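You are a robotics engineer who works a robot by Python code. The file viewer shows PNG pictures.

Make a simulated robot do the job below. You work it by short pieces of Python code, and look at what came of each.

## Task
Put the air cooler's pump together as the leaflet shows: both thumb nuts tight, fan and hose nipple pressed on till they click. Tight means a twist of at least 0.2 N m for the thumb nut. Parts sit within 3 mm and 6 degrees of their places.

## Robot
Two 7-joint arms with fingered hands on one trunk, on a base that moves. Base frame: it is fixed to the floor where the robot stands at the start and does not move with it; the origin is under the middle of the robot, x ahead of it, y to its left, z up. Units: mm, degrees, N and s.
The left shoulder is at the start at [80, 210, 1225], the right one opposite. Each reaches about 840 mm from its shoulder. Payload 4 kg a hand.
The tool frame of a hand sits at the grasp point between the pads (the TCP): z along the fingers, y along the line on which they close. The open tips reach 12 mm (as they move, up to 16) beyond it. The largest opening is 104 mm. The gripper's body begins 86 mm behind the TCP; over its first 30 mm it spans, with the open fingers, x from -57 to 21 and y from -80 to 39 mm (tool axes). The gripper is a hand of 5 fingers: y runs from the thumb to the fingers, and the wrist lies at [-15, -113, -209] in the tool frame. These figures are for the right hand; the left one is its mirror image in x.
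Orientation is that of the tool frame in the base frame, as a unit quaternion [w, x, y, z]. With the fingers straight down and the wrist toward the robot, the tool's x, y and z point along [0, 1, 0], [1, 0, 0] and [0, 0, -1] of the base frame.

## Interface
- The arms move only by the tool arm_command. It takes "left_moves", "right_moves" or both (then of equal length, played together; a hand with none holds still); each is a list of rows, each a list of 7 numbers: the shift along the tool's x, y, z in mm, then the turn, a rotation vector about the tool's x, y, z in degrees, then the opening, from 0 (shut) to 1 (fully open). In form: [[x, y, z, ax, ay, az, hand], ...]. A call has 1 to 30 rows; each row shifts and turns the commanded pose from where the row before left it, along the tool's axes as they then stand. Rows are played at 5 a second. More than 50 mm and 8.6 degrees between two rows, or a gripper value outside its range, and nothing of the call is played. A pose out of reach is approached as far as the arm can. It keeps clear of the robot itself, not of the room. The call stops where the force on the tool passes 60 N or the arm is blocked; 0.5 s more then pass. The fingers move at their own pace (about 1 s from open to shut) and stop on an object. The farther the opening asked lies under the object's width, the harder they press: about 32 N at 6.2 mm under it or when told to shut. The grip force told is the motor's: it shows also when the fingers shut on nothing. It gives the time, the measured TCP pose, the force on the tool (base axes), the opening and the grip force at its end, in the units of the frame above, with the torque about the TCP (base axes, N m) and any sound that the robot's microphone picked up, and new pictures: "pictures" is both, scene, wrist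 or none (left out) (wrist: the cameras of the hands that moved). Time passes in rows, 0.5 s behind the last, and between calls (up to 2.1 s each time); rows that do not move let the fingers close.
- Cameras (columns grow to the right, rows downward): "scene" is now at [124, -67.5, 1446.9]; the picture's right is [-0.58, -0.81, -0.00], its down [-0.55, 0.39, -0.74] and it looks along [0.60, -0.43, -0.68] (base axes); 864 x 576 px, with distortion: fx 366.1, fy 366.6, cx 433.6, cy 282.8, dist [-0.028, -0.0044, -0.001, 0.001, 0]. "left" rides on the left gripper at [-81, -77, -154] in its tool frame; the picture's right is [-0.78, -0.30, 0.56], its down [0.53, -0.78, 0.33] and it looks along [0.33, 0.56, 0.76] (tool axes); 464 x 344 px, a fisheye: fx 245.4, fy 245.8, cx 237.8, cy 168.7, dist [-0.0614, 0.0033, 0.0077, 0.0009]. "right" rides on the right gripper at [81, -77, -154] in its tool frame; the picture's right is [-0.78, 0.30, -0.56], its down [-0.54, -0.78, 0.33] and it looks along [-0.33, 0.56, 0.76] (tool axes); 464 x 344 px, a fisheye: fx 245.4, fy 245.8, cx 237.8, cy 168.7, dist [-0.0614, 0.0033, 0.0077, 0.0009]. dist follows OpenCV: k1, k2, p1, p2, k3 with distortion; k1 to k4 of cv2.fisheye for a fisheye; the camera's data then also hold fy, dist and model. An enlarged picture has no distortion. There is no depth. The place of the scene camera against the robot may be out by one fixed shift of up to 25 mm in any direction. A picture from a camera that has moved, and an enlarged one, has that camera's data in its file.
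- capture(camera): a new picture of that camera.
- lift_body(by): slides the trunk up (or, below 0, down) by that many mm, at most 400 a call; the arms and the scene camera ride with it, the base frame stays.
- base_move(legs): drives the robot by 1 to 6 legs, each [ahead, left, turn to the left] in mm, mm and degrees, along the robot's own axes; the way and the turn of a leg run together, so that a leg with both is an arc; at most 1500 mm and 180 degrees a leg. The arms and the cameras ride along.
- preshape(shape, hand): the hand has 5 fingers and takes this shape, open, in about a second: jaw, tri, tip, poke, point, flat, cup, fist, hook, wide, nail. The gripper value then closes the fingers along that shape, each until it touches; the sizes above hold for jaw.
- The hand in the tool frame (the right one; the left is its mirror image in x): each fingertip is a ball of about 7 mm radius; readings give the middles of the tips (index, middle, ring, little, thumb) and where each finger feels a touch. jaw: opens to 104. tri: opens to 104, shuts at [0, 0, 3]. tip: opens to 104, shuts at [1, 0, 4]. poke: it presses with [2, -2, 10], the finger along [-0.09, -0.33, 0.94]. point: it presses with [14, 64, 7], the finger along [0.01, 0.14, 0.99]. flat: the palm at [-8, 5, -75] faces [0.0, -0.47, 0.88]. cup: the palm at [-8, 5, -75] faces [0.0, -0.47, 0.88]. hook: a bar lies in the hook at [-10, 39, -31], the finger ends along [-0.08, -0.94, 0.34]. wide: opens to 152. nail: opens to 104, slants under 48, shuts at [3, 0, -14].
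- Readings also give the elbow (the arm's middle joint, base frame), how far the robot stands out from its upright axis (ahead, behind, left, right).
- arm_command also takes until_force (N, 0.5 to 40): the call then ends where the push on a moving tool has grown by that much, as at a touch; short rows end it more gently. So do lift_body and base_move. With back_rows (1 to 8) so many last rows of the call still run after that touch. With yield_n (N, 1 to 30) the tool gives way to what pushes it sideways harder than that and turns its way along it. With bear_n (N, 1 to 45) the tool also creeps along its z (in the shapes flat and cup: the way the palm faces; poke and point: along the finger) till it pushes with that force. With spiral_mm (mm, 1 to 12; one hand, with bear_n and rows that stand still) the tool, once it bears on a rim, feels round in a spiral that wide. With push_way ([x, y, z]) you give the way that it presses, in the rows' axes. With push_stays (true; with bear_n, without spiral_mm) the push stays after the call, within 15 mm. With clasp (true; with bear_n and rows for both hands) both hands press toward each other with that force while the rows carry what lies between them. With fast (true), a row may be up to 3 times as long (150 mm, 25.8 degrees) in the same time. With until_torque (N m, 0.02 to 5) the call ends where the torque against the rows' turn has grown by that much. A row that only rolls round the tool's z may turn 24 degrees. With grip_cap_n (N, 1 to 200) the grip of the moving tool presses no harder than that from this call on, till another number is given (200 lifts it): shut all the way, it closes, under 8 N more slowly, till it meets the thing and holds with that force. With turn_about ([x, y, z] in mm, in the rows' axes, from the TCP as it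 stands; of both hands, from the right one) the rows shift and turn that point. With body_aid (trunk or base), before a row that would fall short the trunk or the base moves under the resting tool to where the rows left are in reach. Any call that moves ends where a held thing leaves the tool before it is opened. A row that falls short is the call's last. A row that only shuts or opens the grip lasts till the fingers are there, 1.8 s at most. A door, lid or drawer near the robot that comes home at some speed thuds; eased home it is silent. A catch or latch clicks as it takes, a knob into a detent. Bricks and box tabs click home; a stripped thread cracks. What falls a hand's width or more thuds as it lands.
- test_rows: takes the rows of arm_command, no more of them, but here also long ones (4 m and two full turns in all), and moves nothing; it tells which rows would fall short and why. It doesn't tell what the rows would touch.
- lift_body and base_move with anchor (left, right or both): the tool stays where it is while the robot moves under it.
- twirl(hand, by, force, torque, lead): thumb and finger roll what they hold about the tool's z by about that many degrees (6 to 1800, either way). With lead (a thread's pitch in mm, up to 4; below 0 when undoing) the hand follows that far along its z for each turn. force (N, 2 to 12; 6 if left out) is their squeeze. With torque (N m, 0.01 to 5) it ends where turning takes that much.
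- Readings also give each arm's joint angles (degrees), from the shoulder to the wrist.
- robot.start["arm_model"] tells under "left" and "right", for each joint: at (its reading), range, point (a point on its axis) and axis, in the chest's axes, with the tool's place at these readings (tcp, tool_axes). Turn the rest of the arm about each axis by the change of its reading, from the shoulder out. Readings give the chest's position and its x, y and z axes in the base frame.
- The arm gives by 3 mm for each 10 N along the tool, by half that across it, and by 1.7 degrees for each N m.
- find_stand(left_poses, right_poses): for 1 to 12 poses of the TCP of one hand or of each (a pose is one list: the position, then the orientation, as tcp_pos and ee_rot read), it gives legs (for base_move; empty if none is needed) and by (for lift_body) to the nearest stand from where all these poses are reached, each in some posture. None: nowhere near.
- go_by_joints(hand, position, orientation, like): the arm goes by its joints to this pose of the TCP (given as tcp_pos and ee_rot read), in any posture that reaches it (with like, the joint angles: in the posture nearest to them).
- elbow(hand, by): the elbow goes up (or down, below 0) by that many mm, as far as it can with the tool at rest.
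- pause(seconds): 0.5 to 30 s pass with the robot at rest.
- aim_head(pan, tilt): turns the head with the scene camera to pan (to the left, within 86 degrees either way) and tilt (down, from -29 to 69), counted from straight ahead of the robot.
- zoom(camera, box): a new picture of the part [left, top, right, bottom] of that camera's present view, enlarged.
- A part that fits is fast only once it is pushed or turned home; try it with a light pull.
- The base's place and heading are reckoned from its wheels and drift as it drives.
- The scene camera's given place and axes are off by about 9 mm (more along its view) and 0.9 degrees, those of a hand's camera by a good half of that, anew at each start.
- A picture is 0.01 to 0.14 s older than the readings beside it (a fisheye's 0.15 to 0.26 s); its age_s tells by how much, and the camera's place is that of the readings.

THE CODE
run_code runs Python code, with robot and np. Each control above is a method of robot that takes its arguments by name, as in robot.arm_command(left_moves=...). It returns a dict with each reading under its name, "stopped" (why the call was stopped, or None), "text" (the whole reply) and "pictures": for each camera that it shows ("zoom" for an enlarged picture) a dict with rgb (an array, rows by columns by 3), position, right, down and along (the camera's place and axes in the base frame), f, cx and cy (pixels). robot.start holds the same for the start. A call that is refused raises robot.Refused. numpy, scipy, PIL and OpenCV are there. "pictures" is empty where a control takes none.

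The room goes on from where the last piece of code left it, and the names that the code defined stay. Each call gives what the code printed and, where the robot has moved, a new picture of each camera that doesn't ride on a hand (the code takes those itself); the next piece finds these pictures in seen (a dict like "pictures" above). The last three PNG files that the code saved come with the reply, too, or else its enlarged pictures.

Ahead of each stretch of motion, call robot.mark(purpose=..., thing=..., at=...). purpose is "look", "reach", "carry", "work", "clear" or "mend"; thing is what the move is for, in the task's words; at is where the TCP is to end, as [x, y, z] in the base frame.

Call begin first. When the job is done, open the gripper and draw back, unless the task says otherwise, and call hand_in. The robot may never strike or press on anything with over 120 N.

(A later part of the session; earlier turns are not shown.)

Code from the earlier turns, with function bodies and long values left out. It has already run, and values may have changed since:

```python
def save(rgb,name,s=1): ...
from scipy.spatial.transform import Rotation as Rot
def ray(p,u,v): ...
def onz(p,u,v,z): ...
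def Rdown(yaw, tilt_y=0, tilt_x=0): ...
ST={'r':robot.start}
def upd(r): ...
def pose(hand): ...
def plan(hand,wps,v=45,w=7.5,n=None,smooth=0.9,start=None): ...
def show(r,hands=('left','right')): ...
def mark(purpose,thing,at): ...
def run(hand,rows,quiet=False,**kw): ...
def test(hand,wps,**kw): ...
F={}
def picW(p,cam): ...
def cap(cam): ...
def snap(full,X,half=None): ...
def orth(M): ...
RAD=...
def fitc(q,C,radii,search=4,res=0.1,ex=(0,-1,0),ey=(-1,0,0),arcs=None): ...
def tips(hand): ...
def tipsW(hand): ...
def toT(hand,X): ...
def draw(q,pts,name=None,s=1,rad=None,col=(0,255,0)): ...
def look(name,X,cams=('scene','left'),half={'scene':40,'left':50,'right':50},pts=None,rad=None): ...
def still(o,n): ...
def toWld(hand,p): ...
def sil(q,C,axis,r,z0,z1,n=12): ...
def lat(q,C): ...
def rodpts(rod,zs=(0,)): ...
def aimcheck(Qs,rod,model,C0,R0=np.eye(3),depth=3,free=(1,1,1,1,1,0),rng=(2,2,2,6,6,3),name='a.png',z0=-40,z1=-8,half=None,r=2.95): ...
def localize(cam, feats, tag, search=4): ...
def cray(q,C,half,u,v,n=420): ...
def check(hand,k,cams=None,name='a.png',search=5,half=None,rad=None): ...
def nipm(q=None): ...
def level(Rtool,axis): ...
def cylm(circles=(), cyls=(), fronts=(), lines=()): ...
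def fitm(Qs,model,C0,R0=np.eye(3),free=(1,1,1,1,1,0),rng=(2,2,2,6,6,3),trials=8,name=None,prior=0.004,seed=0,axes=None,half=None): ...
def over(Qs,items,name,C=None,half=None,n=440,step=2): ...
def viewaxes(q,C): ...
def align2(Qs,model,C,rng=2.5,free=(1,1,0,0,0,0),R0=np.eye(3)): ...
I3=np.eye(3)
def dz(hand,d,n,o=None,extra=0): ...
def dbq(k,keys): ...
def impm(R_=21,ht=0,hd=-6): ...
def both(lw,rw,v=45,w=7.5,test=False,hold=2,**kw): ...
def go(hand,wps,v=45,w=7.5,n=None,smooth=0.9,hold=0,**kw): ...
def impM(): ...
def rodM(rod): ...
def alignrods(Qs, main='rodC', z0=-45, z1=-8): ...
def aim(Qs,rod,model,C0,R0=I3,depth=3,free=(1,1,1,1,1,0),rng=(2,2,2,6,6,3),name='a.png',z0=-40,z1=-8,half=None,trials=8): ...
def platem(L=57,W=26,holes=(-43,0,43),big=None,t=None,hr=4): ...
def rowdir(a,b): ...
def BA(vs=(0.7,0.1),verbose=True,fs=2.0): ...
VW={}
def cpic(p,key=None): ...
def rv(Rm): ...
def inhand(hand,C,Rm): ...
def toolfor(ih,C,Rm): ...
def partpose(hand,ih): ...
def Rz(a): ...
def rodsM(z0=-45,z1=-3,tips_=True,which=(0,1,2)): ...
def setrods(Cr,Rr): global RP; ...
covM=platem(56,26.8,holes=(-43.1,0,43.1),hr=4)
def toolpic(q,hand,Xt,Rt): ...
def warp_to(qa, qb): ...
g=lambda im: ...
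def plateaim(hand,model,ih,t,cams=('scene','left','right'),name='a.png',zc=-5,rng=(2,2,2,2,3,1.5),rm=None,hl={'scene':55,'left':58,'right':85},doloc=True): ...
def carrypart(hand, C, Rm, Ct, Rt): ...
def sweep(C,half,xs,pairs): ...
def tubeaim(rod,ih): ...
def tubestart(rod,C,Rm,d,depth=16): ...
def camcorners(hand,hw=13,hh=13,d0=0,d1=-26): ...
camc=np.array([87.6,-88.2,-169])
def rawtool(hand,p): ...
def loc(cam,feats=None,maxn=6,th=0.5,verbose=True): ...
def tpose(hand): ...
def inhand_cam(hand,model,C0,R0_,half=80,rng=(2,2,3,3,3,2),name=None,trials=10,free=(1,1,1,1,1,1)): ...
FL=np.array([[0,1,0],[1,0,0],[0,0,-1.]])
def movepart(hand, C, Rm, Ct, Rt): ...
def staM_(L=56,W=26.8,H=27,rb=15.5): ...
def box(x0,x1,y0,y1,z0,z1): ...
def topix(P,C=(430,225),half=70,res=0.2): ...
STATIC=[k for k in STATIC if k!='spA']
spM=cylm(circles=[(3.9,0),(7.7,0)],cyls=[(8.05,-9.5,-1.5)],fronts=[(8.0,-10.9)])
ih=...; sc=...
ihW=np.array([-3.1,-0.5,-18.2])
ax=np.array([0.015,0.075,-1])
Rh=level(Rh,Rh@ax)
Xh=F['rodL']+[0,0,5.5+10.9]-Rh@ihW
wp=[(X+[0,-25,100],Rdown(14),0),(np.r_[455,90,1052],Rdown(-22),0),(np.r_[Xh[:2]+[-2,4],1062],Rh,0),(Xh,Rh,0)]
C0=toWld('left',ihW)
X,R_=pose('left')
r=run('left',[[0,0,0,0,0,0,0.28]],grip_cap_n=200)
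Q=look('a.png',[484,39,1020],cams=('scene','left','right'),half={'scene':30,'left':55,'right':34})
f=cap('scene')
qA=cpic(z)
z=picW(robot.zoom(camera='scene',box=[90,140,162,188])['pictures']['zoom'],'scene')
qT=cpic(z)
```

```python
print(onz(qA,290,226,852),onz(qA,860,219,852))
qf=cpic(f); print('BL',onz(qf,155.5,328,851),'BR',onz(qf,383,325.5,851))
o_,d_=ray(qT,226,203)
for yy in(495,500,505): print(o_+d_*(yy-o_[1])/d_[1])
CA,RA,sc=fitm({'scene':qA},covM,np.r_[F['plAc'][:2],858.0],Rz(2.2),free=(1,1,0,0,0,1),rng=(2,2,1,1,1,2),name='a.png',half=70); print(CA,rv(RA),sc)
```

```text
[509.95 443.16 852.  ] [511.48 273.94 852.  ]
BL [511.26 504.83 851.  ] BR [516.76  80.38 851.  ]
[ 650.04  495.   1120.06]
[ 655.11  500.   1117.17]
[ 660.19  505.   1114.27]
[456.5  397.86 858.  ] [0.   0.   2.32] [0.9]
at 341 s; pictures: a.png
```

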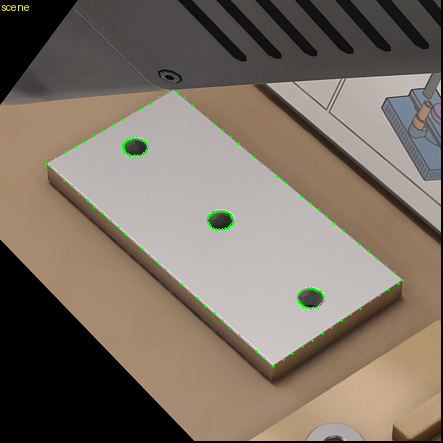

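```python
X,R_=pose('left'); RL=Rdown(2.3); XL=np.r_[CA[:2],858.0]-RL@[4.3,-0.2,0]
wp=[(X+[0,0,32],R_,0.35),(np.r_[462,120,1055],Rdown(-25),0.56),(np.r_[448,350,950],RL,0.56),(XL+[-2,0,45],RL,0.56),(XL+[0,0,12],RL,0.56)]
test('left',wp+[(XL-[0,0,8],RL,0.56)])
mark('reach','second steel plate',XL-[0,0,8])
go('left',wp,hold=4); print(tips('left'))
STATIC=[k for k in STATIC if not k.startswith('plA')]
ih,sc,q2=inhand_cam('left',covM,CA,RA,half=80,rng=(3,3,2,1,1,1),free=(1,1,1,0,0,1),name='a.png'); print(ih[0],rv(ih[1]@FL.T),sc, toT('left',CA))
Q=look('b.png',CA+[30,0,20],cams=('scene','right'),half={'scene':45,'right':25})
```

```text
13 every row is in reach
left fingertips at the last pose, as now bent (base frame): [[787.0, -55.0, 864.0], [766.0, -35.0, 898.0], [770.0, -19.0, 908.0], [772.0, -8.0, 913.0], [745.0, -39.0, 865.0]]
left t 344.7 X [456.88 392.21 868.  ] yaw 2.1 z [-0. -0. -1.] F [ 0.72 -0.67  0.1 ] M [-0.02  0.    0.02] open 57.7 grip 0.0 q [92.1, 41.8, -80.1, 98.8, 43.4, -66.1, -1.6]
  > left_mean force : [-0.05, 0.09, -0.14]
  > right_mean force : [0.14, -0.1, 0.04]
  > left joints allow a turn about the tool's z of : [170.0, -100.0]
[[ -0.3  35.7  -6.4]
 [  9.6  -4.3 -47.7]
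 [ 25.3  -7.3 -55.7]
 [ 36.4  -8.7 -61.9]
 [  0.8 -37.2  -6.8]]
[ 2.87 -1.26  9.47] [-0.14  0.07 -0.43] [0.56] [ 5.66 -0.15 10.  ]
at 345 s; pictures: scene, a.png, b.png
```

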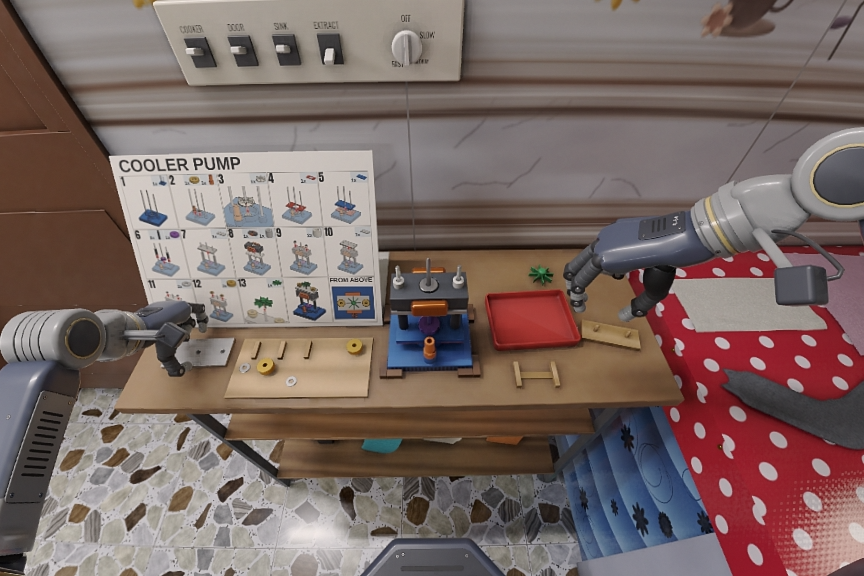

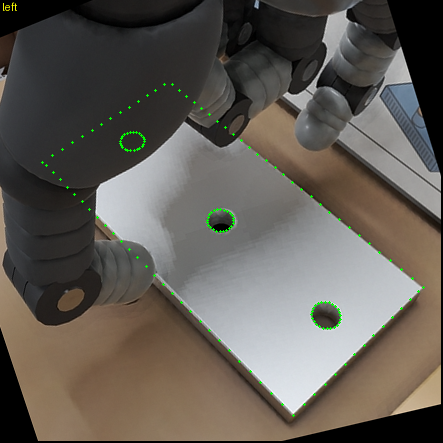

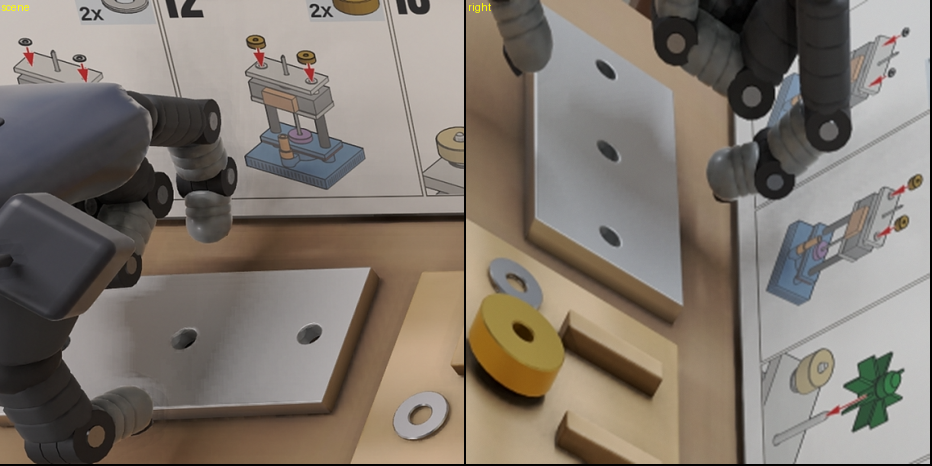

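```python
Rt=RA@ih[1].T; Xt=CA-Rt@ih[0]; print(Xt,pose('left')[0])
q=cpic(snap(cap('scene'),CA+[0,0,15],36))
im=draw(q,Xt+tips('left')[[0,4]]@Rt.T,rad=7.5); im=draw(dict(q,rgb=im),tipsW('left')[[0,4]],rad=7.5,col=(255,0,255)); 
im=draw(dict(q,rgb=im),covM(CA,RA,q)[0][::3],col=(0,255,255)); save(im,'a.png',2)
```

```text
[457.88 395.05 867.47] [456.88 392.21 868.  ]
at 345 s; pictures: a.png
```

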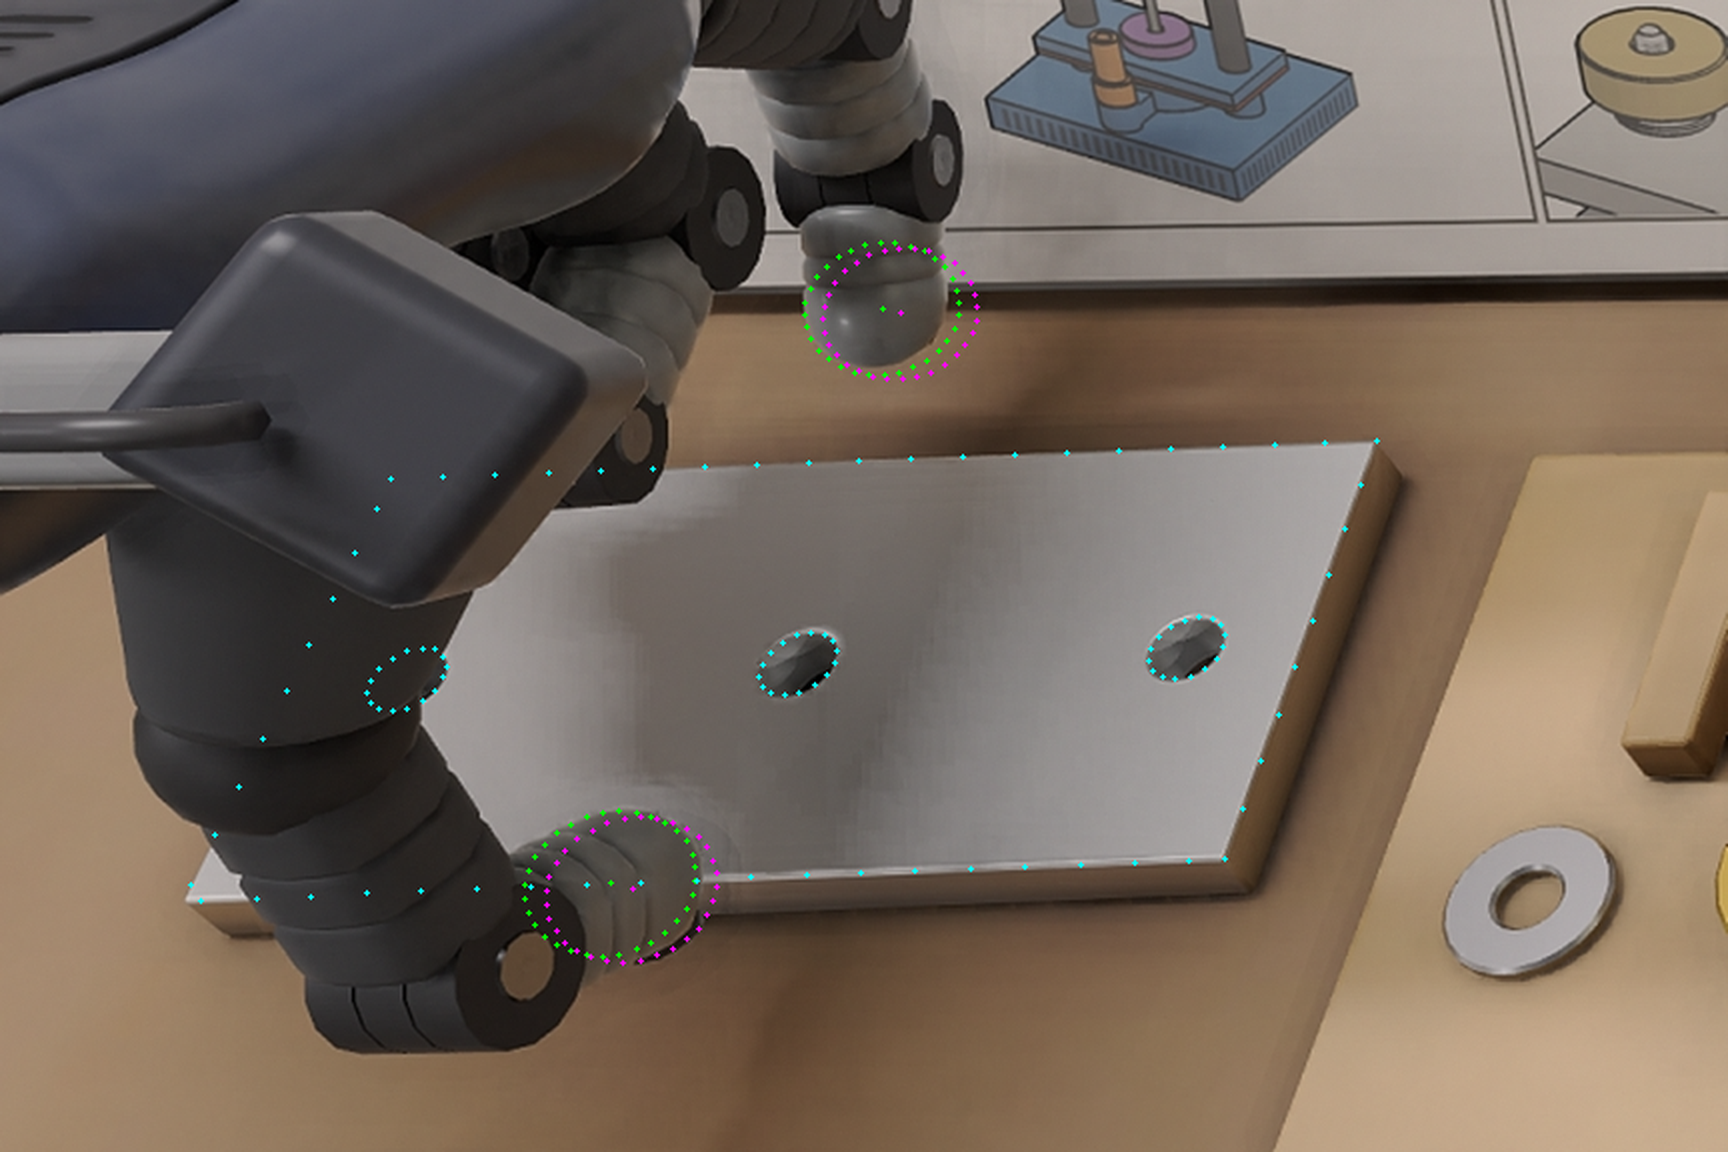

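```python
o=0.56
r=run('left',[[-0.8,-0.5,4.5,0,0,0,o],[-0.6,-0.3,4.5,0,0,0,o]],quiet=True)
r=run('left',[[0,0,2.5,0,0,0,o],[0,0,2.5,0,0,0,o],[0,0,1.0,0,0,0,o]]+still(o,1),bear_n=5)
ih,sc,q2=inhand_cam('left',covM,CA,RA,half=80,rng=(3,3,2,1,1,1),free=(1,1,1,0,0,1),name='a.png'); print(ih[0],rv(ih[1]@FL.T),sc)
assert r.get('left_touch') and r['left_touch'][0] and r['left_touch'][4] and 3.2<ih[0][0]<5.5, 'check'
r=run('left',still(0,4),bear_n=6,grip_cap_n=12); print(tips('left'))
ih,sc,q2=inhand_cam('left',covM,CA,RA,half=80,rng=(3,3,2,2,2,1),name='a.png'); print(ih[0],rv(ih[1]@FL.T),sc)
```

```text
left t 346.5 X [456.45 392.46 851.9 ] yaw 2.2 z [ 0.  0. -1.] F [-0.96 -0.3   7.5 ] M [ 0.02  0.13 -0.01] open 57.5 grip 0.0 q [93.0, 39.8, -81.6, 97.2, 41.9, -63.8, -3.0]
  > left_touch : [[-3.6, 36.1, 2.1], None, None, None, [3.6, -35.2, 1.6]]
  > left joints allow a turn about the tool's z of : [170.0, -100.0]
[ 3.79 -0.39 -6.26] [ 0.1  -0.04 -0.09] [0.57]
left t 347.7 X [457.25 393.13 847.1 ] yaw 2.1 z [ 0.  0. -1.] F [ 0.62 -0.17  3.8 ] M [ 0.02 -0.06  0.03] open 49.2 grip 5.0 q [93.2, 39.4, -81.8, 96.9, 41.8, -63.4, -3.4]
  > left_mean force : [0.43, -0.08, 2.81]
  > left_touch : [[-0.1, 27.1, -9.0], None, None, None, [0.7, -27.0, -9.8]]
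  > right_mean force : [0.19, 0.18, 0.1]
  > left joints allow a turn about the tool's z of : [170.0, -100.0]
[[ -0.5  30.1 -13.5]
 [  9.2  -2.4 -51.3]
 [ 24.6  -5.9 -61. ]
 [ 36.7  -8.2 -66.7]
 [ -1.4 -32.  -13.2]]
[ 4.02 -0.44 -8.93] [-0.4  -0.08 -0.27] [0.54]
at 348 s; pictures: scene, a.png
```

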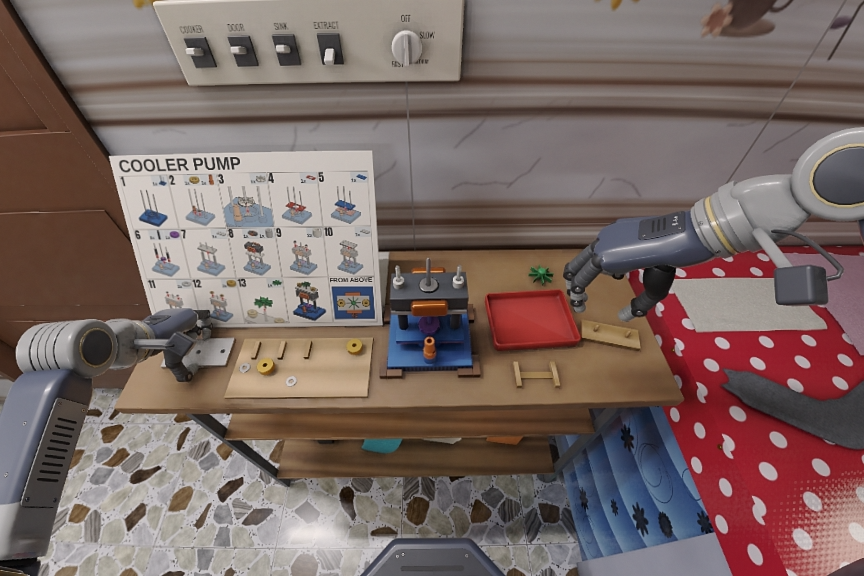

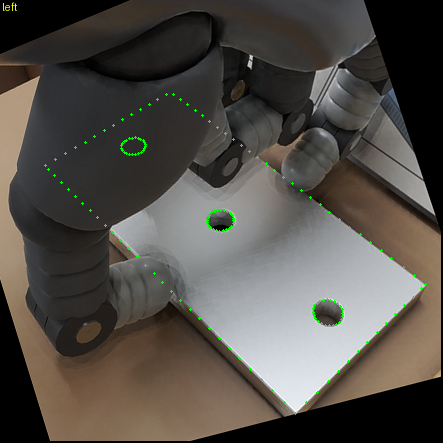

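```python
mark('carry','second steel plate',F['rodC']+[0,0,-25])
r=run('left',dz('left',5.5,4)+still(0,3)+dz('left',3,2)+dz('left',12,3)+still(0,2)); print(tips('left'))
ih,sc,q2=inhand_cam('left',covM,CA+[0,0,12],RA,half=80,rng=(3,3,4,6,6,1),name='a.png',trials=14); print(ih[0],rv(ih[1]@FL.T),sc)
```

```text
left t 350.8 X [456.38 392.87 867.  ] yaw 2.1 z [-0. -0. -1.] F [ 0.57  0.46 -1.4 ] M [-0.02  0.01 -0.01] open 49.5 grip 11.9 q [92.2, 41.1, -79.9, 99.0, 42.9, -66.4, -2.0]
  > left_mean force : [-0.29, 0.16, -1.09]
  > left_touch : [[3.9, 27.1, -7.1], None, None, None, [2.5, -26.7, -5.3]]
  > right_mean force : [0.27, 0.18, -0.47]
  > left joints allow a turn about the tool's z of : [170.0, -100.0]
[[ -0.4  29.6 -12.7]
 [  8.9  -2.3 -58.3]
 [ 24.9  -4.9 -64.2]
 [ 36.5  -6.7 -70. ]
 [ -1.4 -32.  -13.2]]
[ 3.44 -1.14 -7.7 ] [-1.55 -0.49 -0.35] [0.49]
at 351 s; pictures: scene, a.png
```

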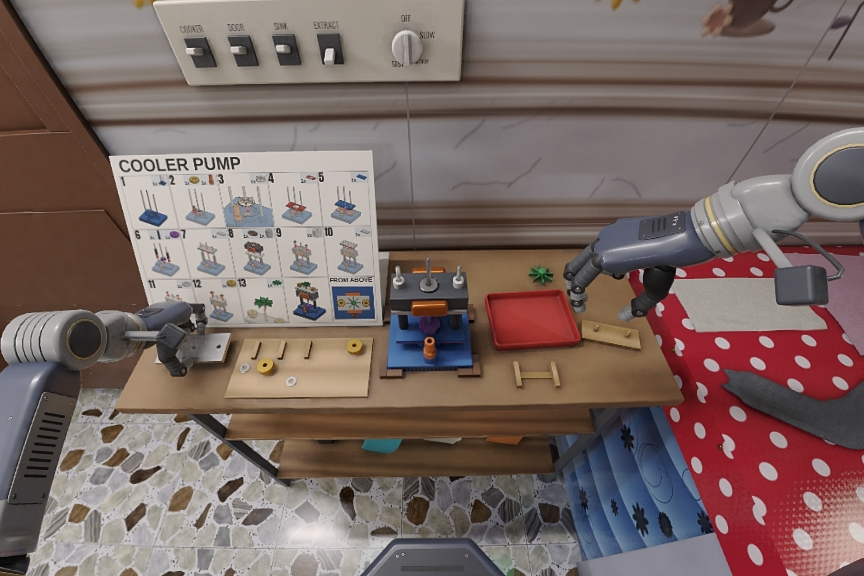

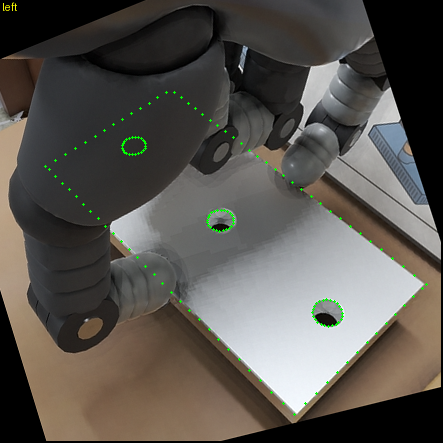

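```python
ihP=ih; X,R_=pose('left')
Xh,Rh=toolfor(ihP,F['rodC']+[0,0,8+8],RP); print(Xh,rv(Rh@Rdown(0).T))
wp=[(X+[0,-15,70],R_,0),(np.r_[470,150,1078],Rh,0),(np.r_[Xh[:2]+[-1,10],1085],Rh,0),(Xh,Rh,0)]
rows=plan('left',wp,v=34,w=6)
Xp,Rp=X.copy(),R_.copy()
for r in rows[-8:]:
    Xp=Xp+Rp@r[:3]; Rp=Rp@Rot.from_rotvec(np.radians(r[3:6])).as_matrix(); print(Xp,'end',Xp+Rp@[-53,0,1])
print(robot.test_rows(left_moves=rows)['text'])
r=run('left',rows+still(0,5)); print(tips('left'))
X,R_=pose('left')
ih,sc,q2=inhand_cam('left',covM,X+R_@ihP[0],R_@ihP[1],half=80,rng=(2,2,2,4,5,1.5),trials=14); print(ih[0],rv(ih[1]@FL.T),sc); ihP=ih
```

```text
[ 484.74   -7.69 1067.69] [0.48 1.55 0.37]
[458.35 365.32 884.27] end [460.06 312.35 883.24]
[460.69 336.74 898.2 ] end [462.22 283.77 897.11]
[464.14 305.14 902.36] end [465.67 252.17 901.28]
[467.85 272.83 904.2 ] end [469.39 219.85 903.11]
[471.57 240.5  906.01] end [473.1  187.52 904.92]
[475.24 208.75 906.74] end [476.78 155.77 905.65]
[477.66 189.41 898.89] end [479.2  136.43 897.81]
[478.64 182.38 891.48] end [480.17 129.41 890.39]
every row is in reach
left fingertips at the last pose, as now bent (base frame): [[663.0, -439.0, 1080.0], [638.0, -418.0, 1126.0], [641.0, -402.0, 1133.0], [645.0, -391.0, 1138.0], [605.0, -415.0, 1082.0]]
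left t 355.2 X [ 485.     -7.26 1068.5 ] yaw 0.6 z [-0.02  0.01 -1.  ] F [-1.48 -0.09 -1.  ] M [-0.01  0.02 -0.02] open 49.6 grip 12.0 q [13.3, 84.1, -72.6, 99.2, 50.2, -102.0, 74.8]
  > left_mean force : [0.09, -0.01, -1.42]
  > left_touch : [[3.3, 26.6, -6.8], None, None, None, [2.7, -27.3, -4.9]]
  > right_mean force : [0.16, -0.21, -0.06]
  > left joints allow a turn about the tool's z of : [160.0, -100.0]
[[ -0.8  31.3 -13. ]
 [  8.9  -2.3 -58.3]
 [ 24.9  -4.9 -64.2]
 [ 36.5  -6.7 -70. ]
 [  0.6 -31.2 -12.6]]
[ 3.8  -0.87 -7.26] [-1.79  1.33 -0.3 ] [0.43]
at 355 s; pictures: scene, 1624_zoom.png
```

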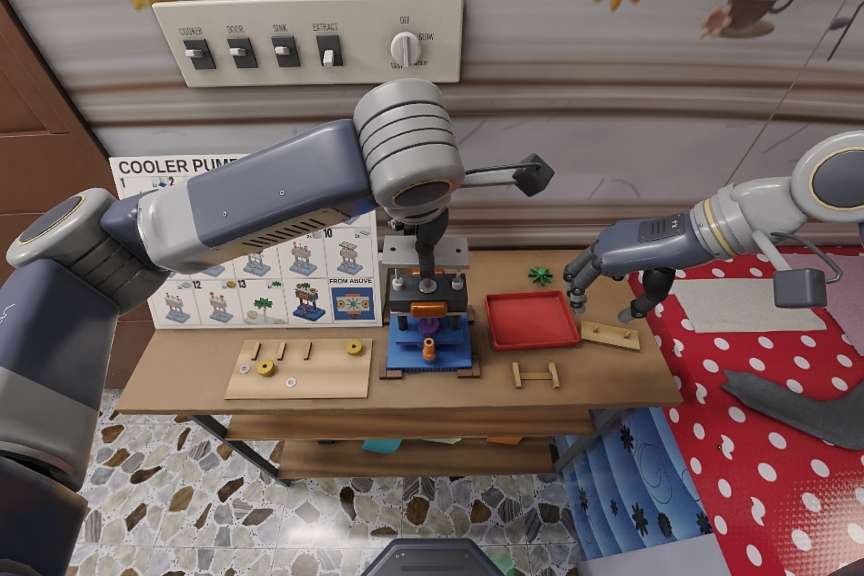

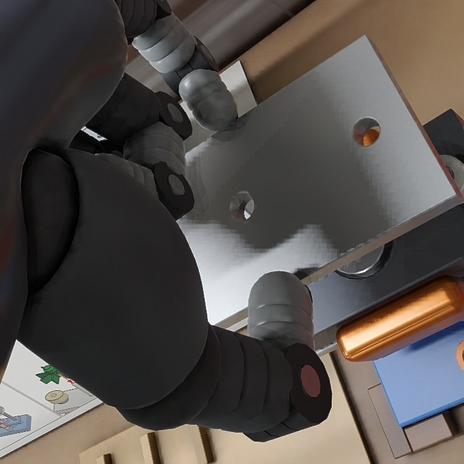

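```python
F['spL']=np.r_[F['rodL'][:2],1013.2]; F['spR']=np.r_[F['rodR'][:2],1013.2]
def rods2(C,Rm,q):
    Ps=[];Ts=[]
    for y,z0,z1 in((43.1,-42,-19),(0,-50,-12),(-43.1,-42,-19)):
        a,b=sil(q,C+Rm@[0,y,0],Rm[:,2],2.95,z0,z1,22); Ps.append(a);Ts.append(b)
    return np.vstack(Ps),np.vstack(Ts)
loc('right',maxn=5)
C,Rm,Qa=plateaim('left',covM,ihP,8,rm=rods2,hl={'scene':55,'left':85,'right':52},doloc=False)
```

```text
loc right ['nutR', 'wB', 'nutL'] [-0.12 -0.01  0.1  -0.01 -0.    0.02] res 0.2
  rods in scene 0.07 [0.49];  rods in left 0.81 [0.13];  rods in right 0.16 [0.58];
plate [ 485.52   -2.5  1075.81] rot rel [ 2.61  0.87 -0.14] [0.6, 0.34, 0.61] pred [ 484.25   -3.53 1075.82]
    rodL [ 1.74  2.08 26.24]
    rodC [1.62 2.18 8.38]
    rodR [ 1.5   2.27 22.31]
at 355 s; pictures: a.png
```

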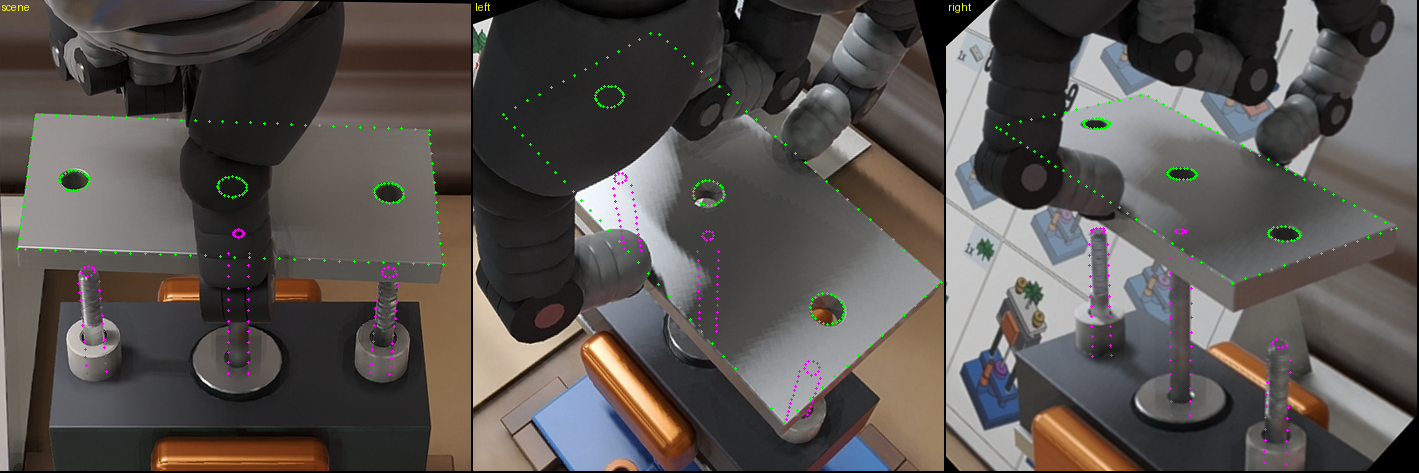

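```python
X1,R1=movepart('left',C,Rm,F['rodC']+[0,0,8+4.5],RP)
rows=plan('left',[(X1,R1,0)],n=2)+still(0,2)
rows+=plan('left',[(X1-[0,0,17.2],R1,0)],n=4,start=(X1,R1))+still(0,2)
r=run('left',rows,until_force=2.5)
loc('right',maxn=5)
C,Rm,Qa=plateaim('left',covM,ihP,8,rm=rods2,hl={'scene':55,'left':85,'right':52},doloc=False,cams=('scene','right'),rng=(2,2,2,3,3,1.5))
```

```text
left t 357.4 X [ 484.    -11.81 1044.3 ] yaw 0.5 z [-0.01 -0.04 -1.  ] F [ 0.09  0.04 -0.9 ] M [ 0.01  0.01 -0.03] open 49.6 grip 12.3 q [15.0, 80.2, -74.6, 101.4, 46.6, -98.7, 76.6]
  > left_mean force : [0.48, -0.54, -1.51]
  > left_touch : [[3.8, 26.8, -7.3], None, None, None, [3.2, -26.9, -5.4]]
  > right_mean force : [-0.02, 0.39, 0.06]
  > left joints allow a turn about the tool's z of : [180.0, -130.0]
loc right ['nutR', 'wB', 'nutL'] [-0.2   0.12  0.04 -0.   -0.    0.01] res 0.2
  rods in scene 0.95 [0.03];  rods in right -0.17 [0.24];
plate [ 484.07   -5.07 1054.77] rot rel [ 0.24  0.1  -0.29] [0.62, 0.66] pred [ 483.17   -7.76 1051.43]
    rodL [ 0.49 -0.77  3.4 ]
    rodC [  0.27  -0.72 -12.68]
    rodR [ 0.05 -0.67  3.04]
at 357 s; pictures: scene, a.png
```

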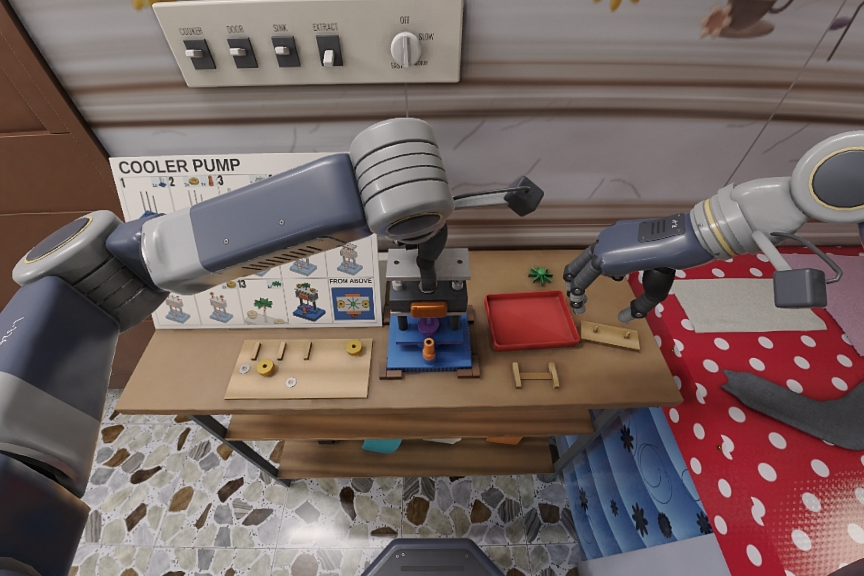

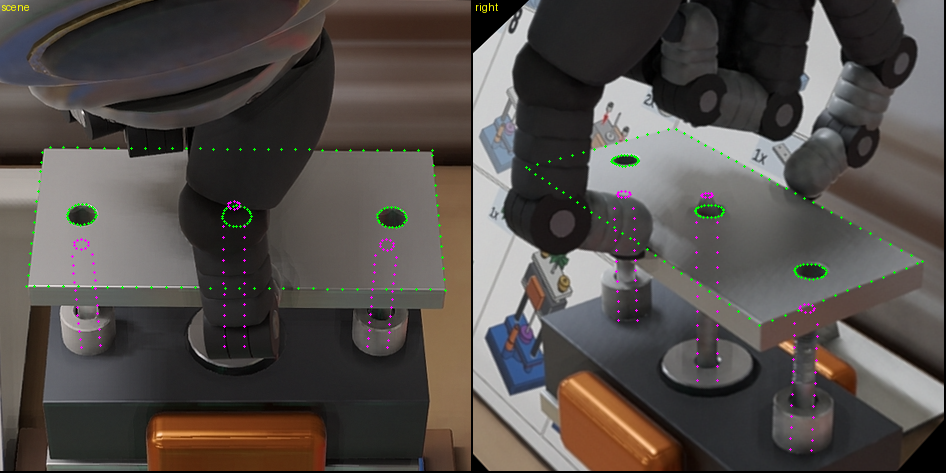

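```python
X1,R1=movepart('left',C,Rm,np.r_[F['rodC'][:2],C[2]-1.5],RP)
rows=plan('left',[(X1,R1,0)],n=1)+plan('left',[(X1-[0,0,10.8],R1,0)],n=3,start=(X1,R1))+still(0,1)
r=run('left',rows,until_force=2.5)
assert not r['stopped']
X,R_=pose('left'); mark('clear','second steel plate',X+[0,0,40])
r=run('left',[[0,0,0,0,0,0,0.62]],grip_cap_n=200)
loc('right',maxn=5)
Q=look(None,[484,-4.3,1022],cams=('scene','right'),half={'scene':55,'right':52})
C,Rm,sc=fitm(Q,covM,np.array([483.8,-4.3,1021.2]),RP,free=(1,1,1,1,1,1),rng=(1.5,1.5,2,1.5,1.5,1),name='a.png',half=70,trials=10); print(C,rv(Rm@RP.T),sc)
```

```text
left t 358.7 X [ 483.38  -10.87 1035.7 ] yaw 0.8 z [-0.   -0.04 -1.  ] F [-0.25  0.33 -1.3 ] M [-0.04  0.   -0.03] open 49.6 grip 12.5 q [15.7, 79.7, -76.5, 102.2, 45.6, -97.2, 78.4]
  > left_touch : [[3.5, 27.5, -7.2], None, None, None, [2.6, -27.3, -4.8]]
  > left joints allow a turn about the tool's z of : [210.0, -130.0]
left t 360.2 X [ 483.52  -10.93 1035.5 ] yaw 0.8 z [-0.   -0.04 -1.  ] F [-0.47 -0.42 -0.4 ] M [-0.   -0.02  0.02] open 64.4 grip 0.1 q [15.7, 79.7, -76.5, 102.1, 45.6, -97.2, 78.3]
  > left_mean force : [-0.16, 0.08, -0.35]
  > right_mean force : [-0.02, -0.01, -0.11]
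  > left joints allow a turn about the tool's z of : [210.0, -130.0]
loc right ['nutR', 'wB', 'nutL'] [-0.23 -0.02  0.16 -0.    0.    0.02] res 0.1
[ 484.38   -4.84 1022.67] [-0.01 -0.28 -0.01] [0.54, 0.54]
at 360 s; pictures: scene, a.png
```

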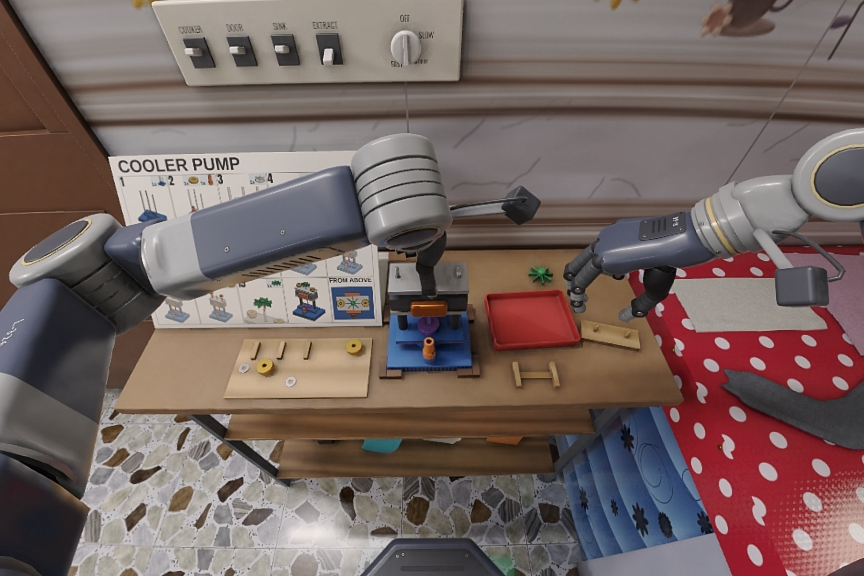

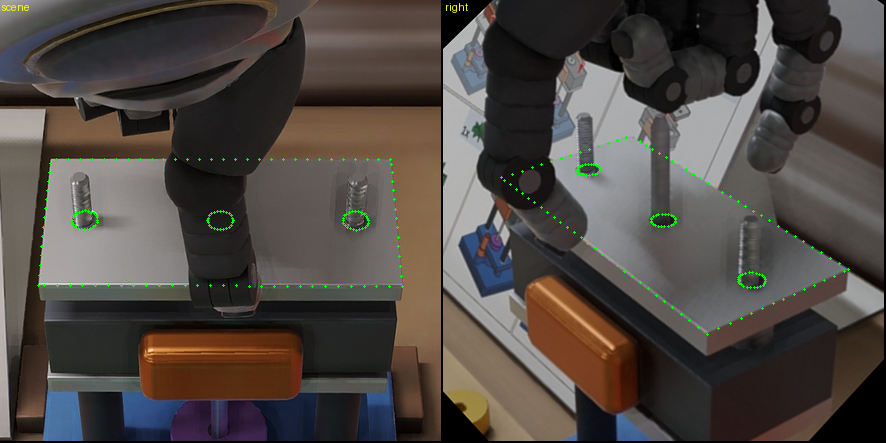

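```python
PL2=(C.copy(),Rm.copy())
waM=cylm(circles=[(3.9,0),(8.9,0)])
q=cpic(snap(cap('scene'),F['wB'],24)); Xw,sc,_=fitc(q,F['wB'],RAD['wB'],4); print(Xw,sc)
X,R_=pose('left'); RL=Rdown(-25); XL=np.r_[Xw[:2],849.2]-RL@[-2.3,-1.0,0]
wp=[(X+[0,15,22],R_,0.62),(X+[-8,85,28],Rdown(-8),0.5),(XL+[8,-20,110],RL,0.28),(XL+[0,0,50],RL,0.28),(XL+[0,0,14],RL,0.28)]
rows=plan('left',wp)
Xp,Rp=X.copy(),R_.copy()
for r in rows:
    Xp=Xp+Rp@r[:3]; Rp=Rp@Rot.from_rotvec(np.radians(r[3:6])).as_matrix(); print(Xp,r[6],'cam',Xp+Rp@(camc*[-1,1,1]))
mark('reach','steel washer',XL)
r=run('left',rows+still(0.28,3)); print(tips('left'))
STATIC=[k for k in STATIC if k!='wB']
def planar_inhand(hand,model,C0,half=40,name='a.png',rng=3):
    # part on a known level: its place in the tool frame, depth from the mean of the two pose samples
    key=(ST['r']['time'],hand); sv=VW.pop(key,None)
    f=cap(hand); q=cpic(snap(f,C0,half)); Xc,Rc_=rawtool(hand,f); Xr,_=pose(hand)
    dzc=(Xc[2]-Xr[2])/2
    C,Rm,sc=fitm({hand:q},model,np.array(C0)+[0,0,dzc],I3,free=(1,1,0,0,0,0),rng=(rng,rng,1,1,1,1),name=name,trials=8)
    if sv is not None: VW[key]=sv
    return Rc_.T@(C-Xc),sc
print(planar_inhand('left',waM,Xw),toT('left',Xw))
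```

```text
[402.91 221.53 857.45] 0.6210652158534117
[ 482.86    3.82 1049.18] 0.62 cam [ 396.61  -77.73 1222.17]
[ 479.     42.34 1060.3 ] 0.554328193615613 cam [ 385.34  -35.61 1231.08]
[ 470.58   81.53 1054.31] 0.4856964174616825 cam [ 369.63    8.99 1223.31]
[ 456.04  114.15 1031.11] 0.4317011147773986 cam [ 350.08   49.15 1200.11]
[ 440.65  145.85 1005.52] 0.37770581209311466 cam [ 330.24   88.73 1174.52]
[425.33 177.4  979.81] 0.3237105094088307 cam [ 311.06  128.47 1148.81]
[412.8  203.89 949.77] 0.28 cam [ 295.84  161.77 1118.77]
[406.73 218.36 910.19] 0.28 cam [ 289.77  176.24 1079.19]
[404.99 222.7  878.35] 0.28 cam [ 288.03  180.59 1047.35]
[404.79 223.19 863.2 ] 0.28 cam [ 287.83  181.08 1032.2 ]
left t 362.9 X [403.74 224.63 862.  ] yaw -24.7 z [-0.  0. -1.] F [-0.33 -1.01  0.4 ] M [0.01 0.   0.  ] open 28.7 grip 0.1 q [91.3, 55.4, -109.2, 116.2, 46.7, -53.7, 7.3]
  > left_mean force : [0.27, -0.08, 0.07]
  > right_mean force : [0.14, -0.18, -0.03]
  > left joints allow a turn about the tool's z of : [200.0, -90.0]
[[ -2.2  21.9 -13.8]
 [  9.   -3.7 -46.7]
 [ 25.2  -7.  -55.1]
 [ 36.8  -7.9 -61.7]
 [ -2.4 -22.1 -15.1]]
(array([-4.79,  1.86,  4.34]), [0.71]) [-3.16  0.55  4.55]
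at 363 s; pictures: scene, a.png
```

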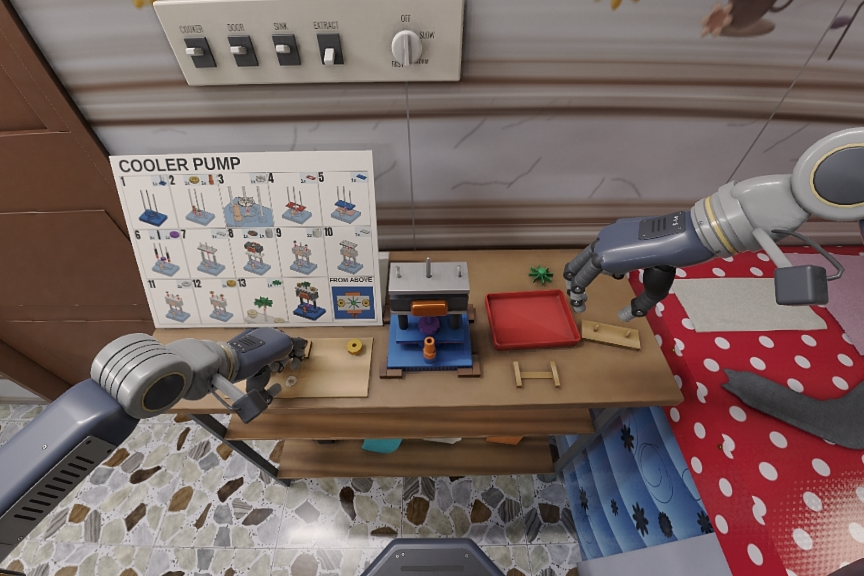

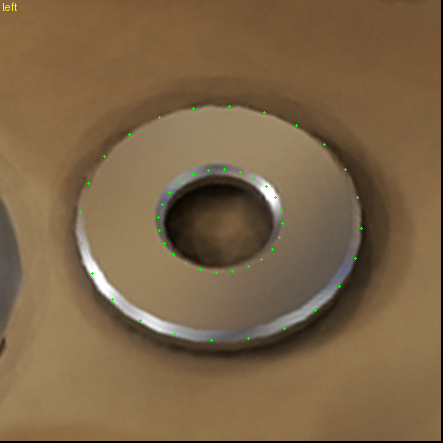

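```python
o=0.28
r=run('left',[[-1.2,1.3,4.5,0,0,0,o],[-1.0,1.1,4.0,0,0,0,o]],quiet=True)
r=run('left',[[0,0,2.0,0,0,0,o],[0,0,1.0,0,0,0,o]]+still(o,1),bear_n=3)
def at_contact(hand,model,zt,half=40,name='a.png'):
    # part's place in the tool frame, its level zt in the tool frame being known from the nails' touch
    key=(ST['r']['time'],hand); sv=VW.pop(key,None)
    f=cap(hand); Xc,Rc_=rawtool(hand,f); C0=Xc+Rc_@[-2.3 if hand=='left' else 2.3,-1,zt]; q=cpic(snap(f,C0,half))
    C,Rm,sc=fitm({hand:q},model,C0,I3,free=(1,1,0,0,0,0),rng=(3,3,1,1,1,1),name=name,trials=8)
    if sv is not None: VW[key]=sv
    return Rc_.T@(C-Xc),sc
p_,sc=at_contact('left',waM,-9.2); print(p_,sc)
```

```text
left t 364.9 X [404.69 222.64 849.9 ] yaw -24.8 z [ 0.  0. -1.] F [-0.74 -0.31  2.4 ] M [-0.04 -0.07 -0.02] open 28.5 grip 0.0 q [91.3, 53.9, -110.8, 114.5, 44.9, -52.1, 7.0]
  > left_touch : [[1.7, 44.0, -14.3], None, None, None, None]
  > left joints allow a turn about the tool's z of : [200.0, -70.0]
[-3.04 -1.25 -9.2 ] [0.73]
at 365 s; pictures: scene, a.png
```

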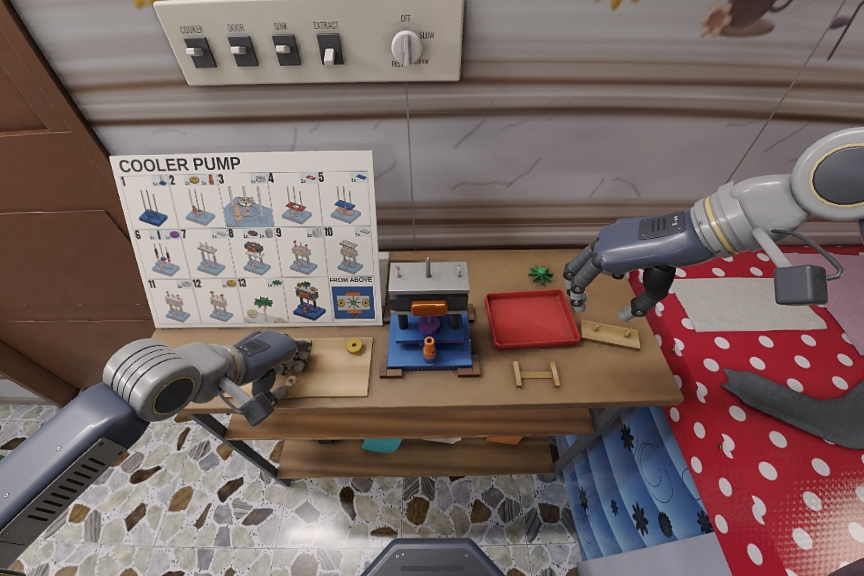

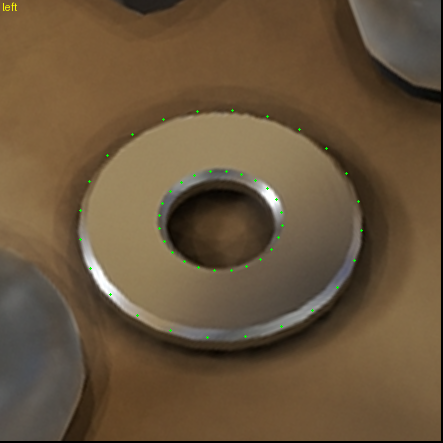

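```python
o=0.23
r=run('left',[[-0.4,-0.4,0,0,0,0,o]]+still(o,2),bear_n=3); print(tips('left'))
p_,sc=at_contact('left',waM,-9.2); print(p_,sc)
```

```text
left t 366.2 X [405.99 223.41 848.8 ] yaw -24.7 z [-0. -0. -1.] F [-0.74 -0.31  5.  ] M [-0.04 -0.08  0.03] open 24.0 grip 0.0 q [91.3, 53.8, -110.9, 114.4, 44.7, -52.1, 7.1]
  > left_mean force : [-0.44, 0.79, 2.35]
  > left_touch : [[-6.3, 15.2, -7.3], None, None, None, [-2.2, -19.9, -7.9]]
  > right_mean force : [0.1, 0.14, -0.01]
  > left joints allow a turn about the tool's z of : [200.0, -110.0]
[[ -3.3  17.8 -13.6]
 [  9.   -3.7 -46.7]
 [ 25.   -7.  -55.8]
 [ 35.5  -8.5 -62.3]
 [ -2.1 -19.9 -14.3]]
[-2.46 -1.33 -9.2 ] [0.68]
at 366 s; pictures: scene, a.png
```

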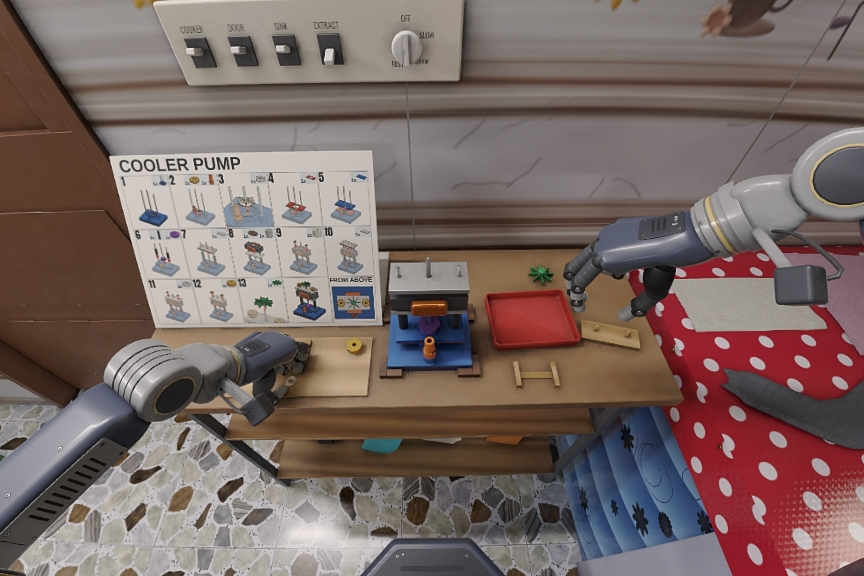

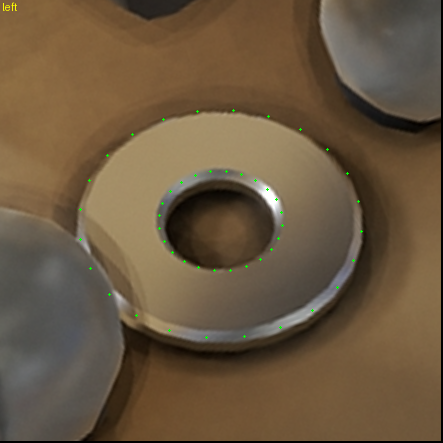

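```python
r=run('left',still(0,4),bear_n=3,grip_cap_n=5); print(tips('left'))
assert r['left_gripper_force']>2.5 and r['left_opening']>4
mark('carry','steel washer',F['rodR']+[0,0,-15])
r=run('left',dz('left',24,3)+still(0,1)); print(tips('left'))
ih,sc,q2=inhand_cam('left',waM,toWld('left',[-2.4,-1.2,-9]),I3,half=40,rng=(2,2,2,8,8,1),free=(1,1,1,1,1,0),name='a.png'); print(ih[0],ih[1][:,2],sc)
```

```text
left t 367.5 X [404.34 222.17 849.7 ] yaw -24.5 z [ 0. -0. -1.] F [1.5  1.07 4.9 ] M [-0.08 -0.05  0.  ] open 11.7 grip 5.3 q [91.3, 53.8, -110.8, 114.5, 44.7, -52.1, 7.1]
  > left_mean force : [1.09, -0.63, 3.65]
  > left_touch : [[-3.8, 10.8, -7.1], None, None, None, [-2.4, -8.6, -8.3]]
  > right_mean force : [0.09, -0.17, 0.14]
  > left joints allow a turn about the tool's z of : [200.0, -110.0]
[[ -4.1  11.4 -14.5]
 [  8.6  -3.9 -51.7]
 [ 24.6  -7.1 -58.9]
 [ 36.3  -7.6 -64.7]
 [ -2.7 -14.9 -15.7]]
left t 368.4 X [404.92 222.09 870.3 ] yaw -24.7 z [-0. -0. -1.] F [-0.17  0.15 -0.3 ] M [-0.   -0.02 -0.03] open 10.2 grip 5.2 q [90.2, 55.7, -107.5, 117.3, 47.0, -55.5, 8.3]
  > left_touch : [[-1.7, 6.9, -7.3], None, None, None, [-0.3, -9.6, -6.8]]
  > left joints allow a turn about the tool's z of : [200.0, -90.0]
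[[ -2.3  12.2 -13.8]
 [  8.7  -2.1 -57.5]
 [ 24.7  -5.8 -63.5]
 [ 37.3  -5.9 -68.6]
 [ -2.7 -14.9 -15.7]]
[-3.95 -0.77 -5.96] [-0.02  0.05 -1.  ] [0.61]
at 368 s; pictures: scene, a.png
```

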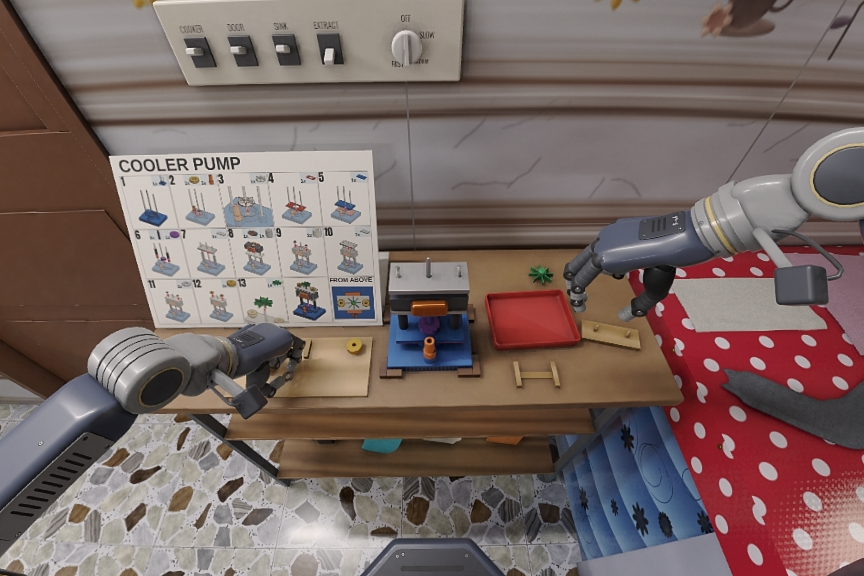

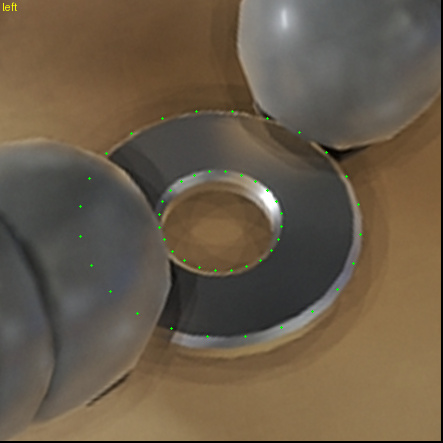

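```python
p0,_=at_contact('left',waM,-7.8,name=None)
r=upd(robot.pause(seconds=0.6)); show(r,['left'])
p1,sc=at_contact('left',waM,-7.8); print(p0,p1,sc)
```

```text
left t 369.0 X [404.78 221.92 870.7 ] yaw -24.7 z [-0. -0. -1.] F [ 0.91  0.17 -0.4 ] M [ 0.01  0.01 -0.02] open 10.2 grip 5.1 q [90.2, 55.7, -107.4, 117.3, 47.1, -55.6, 8.3]
  > left_mean force : [0.12, 0.03, 0.03]
  > left_touch : [[-1.4, 7.0, -7.0], None, None, None, [-1.4, -9.4, -7.2]]
  > right_mean force : [0.22, -0.27, 0.25]
[-4.67 -1.64 -7.8 ] [-4.71 -1.64 -7.8 ] [0.57]
at 369 s; pictures: scene, a.png
```

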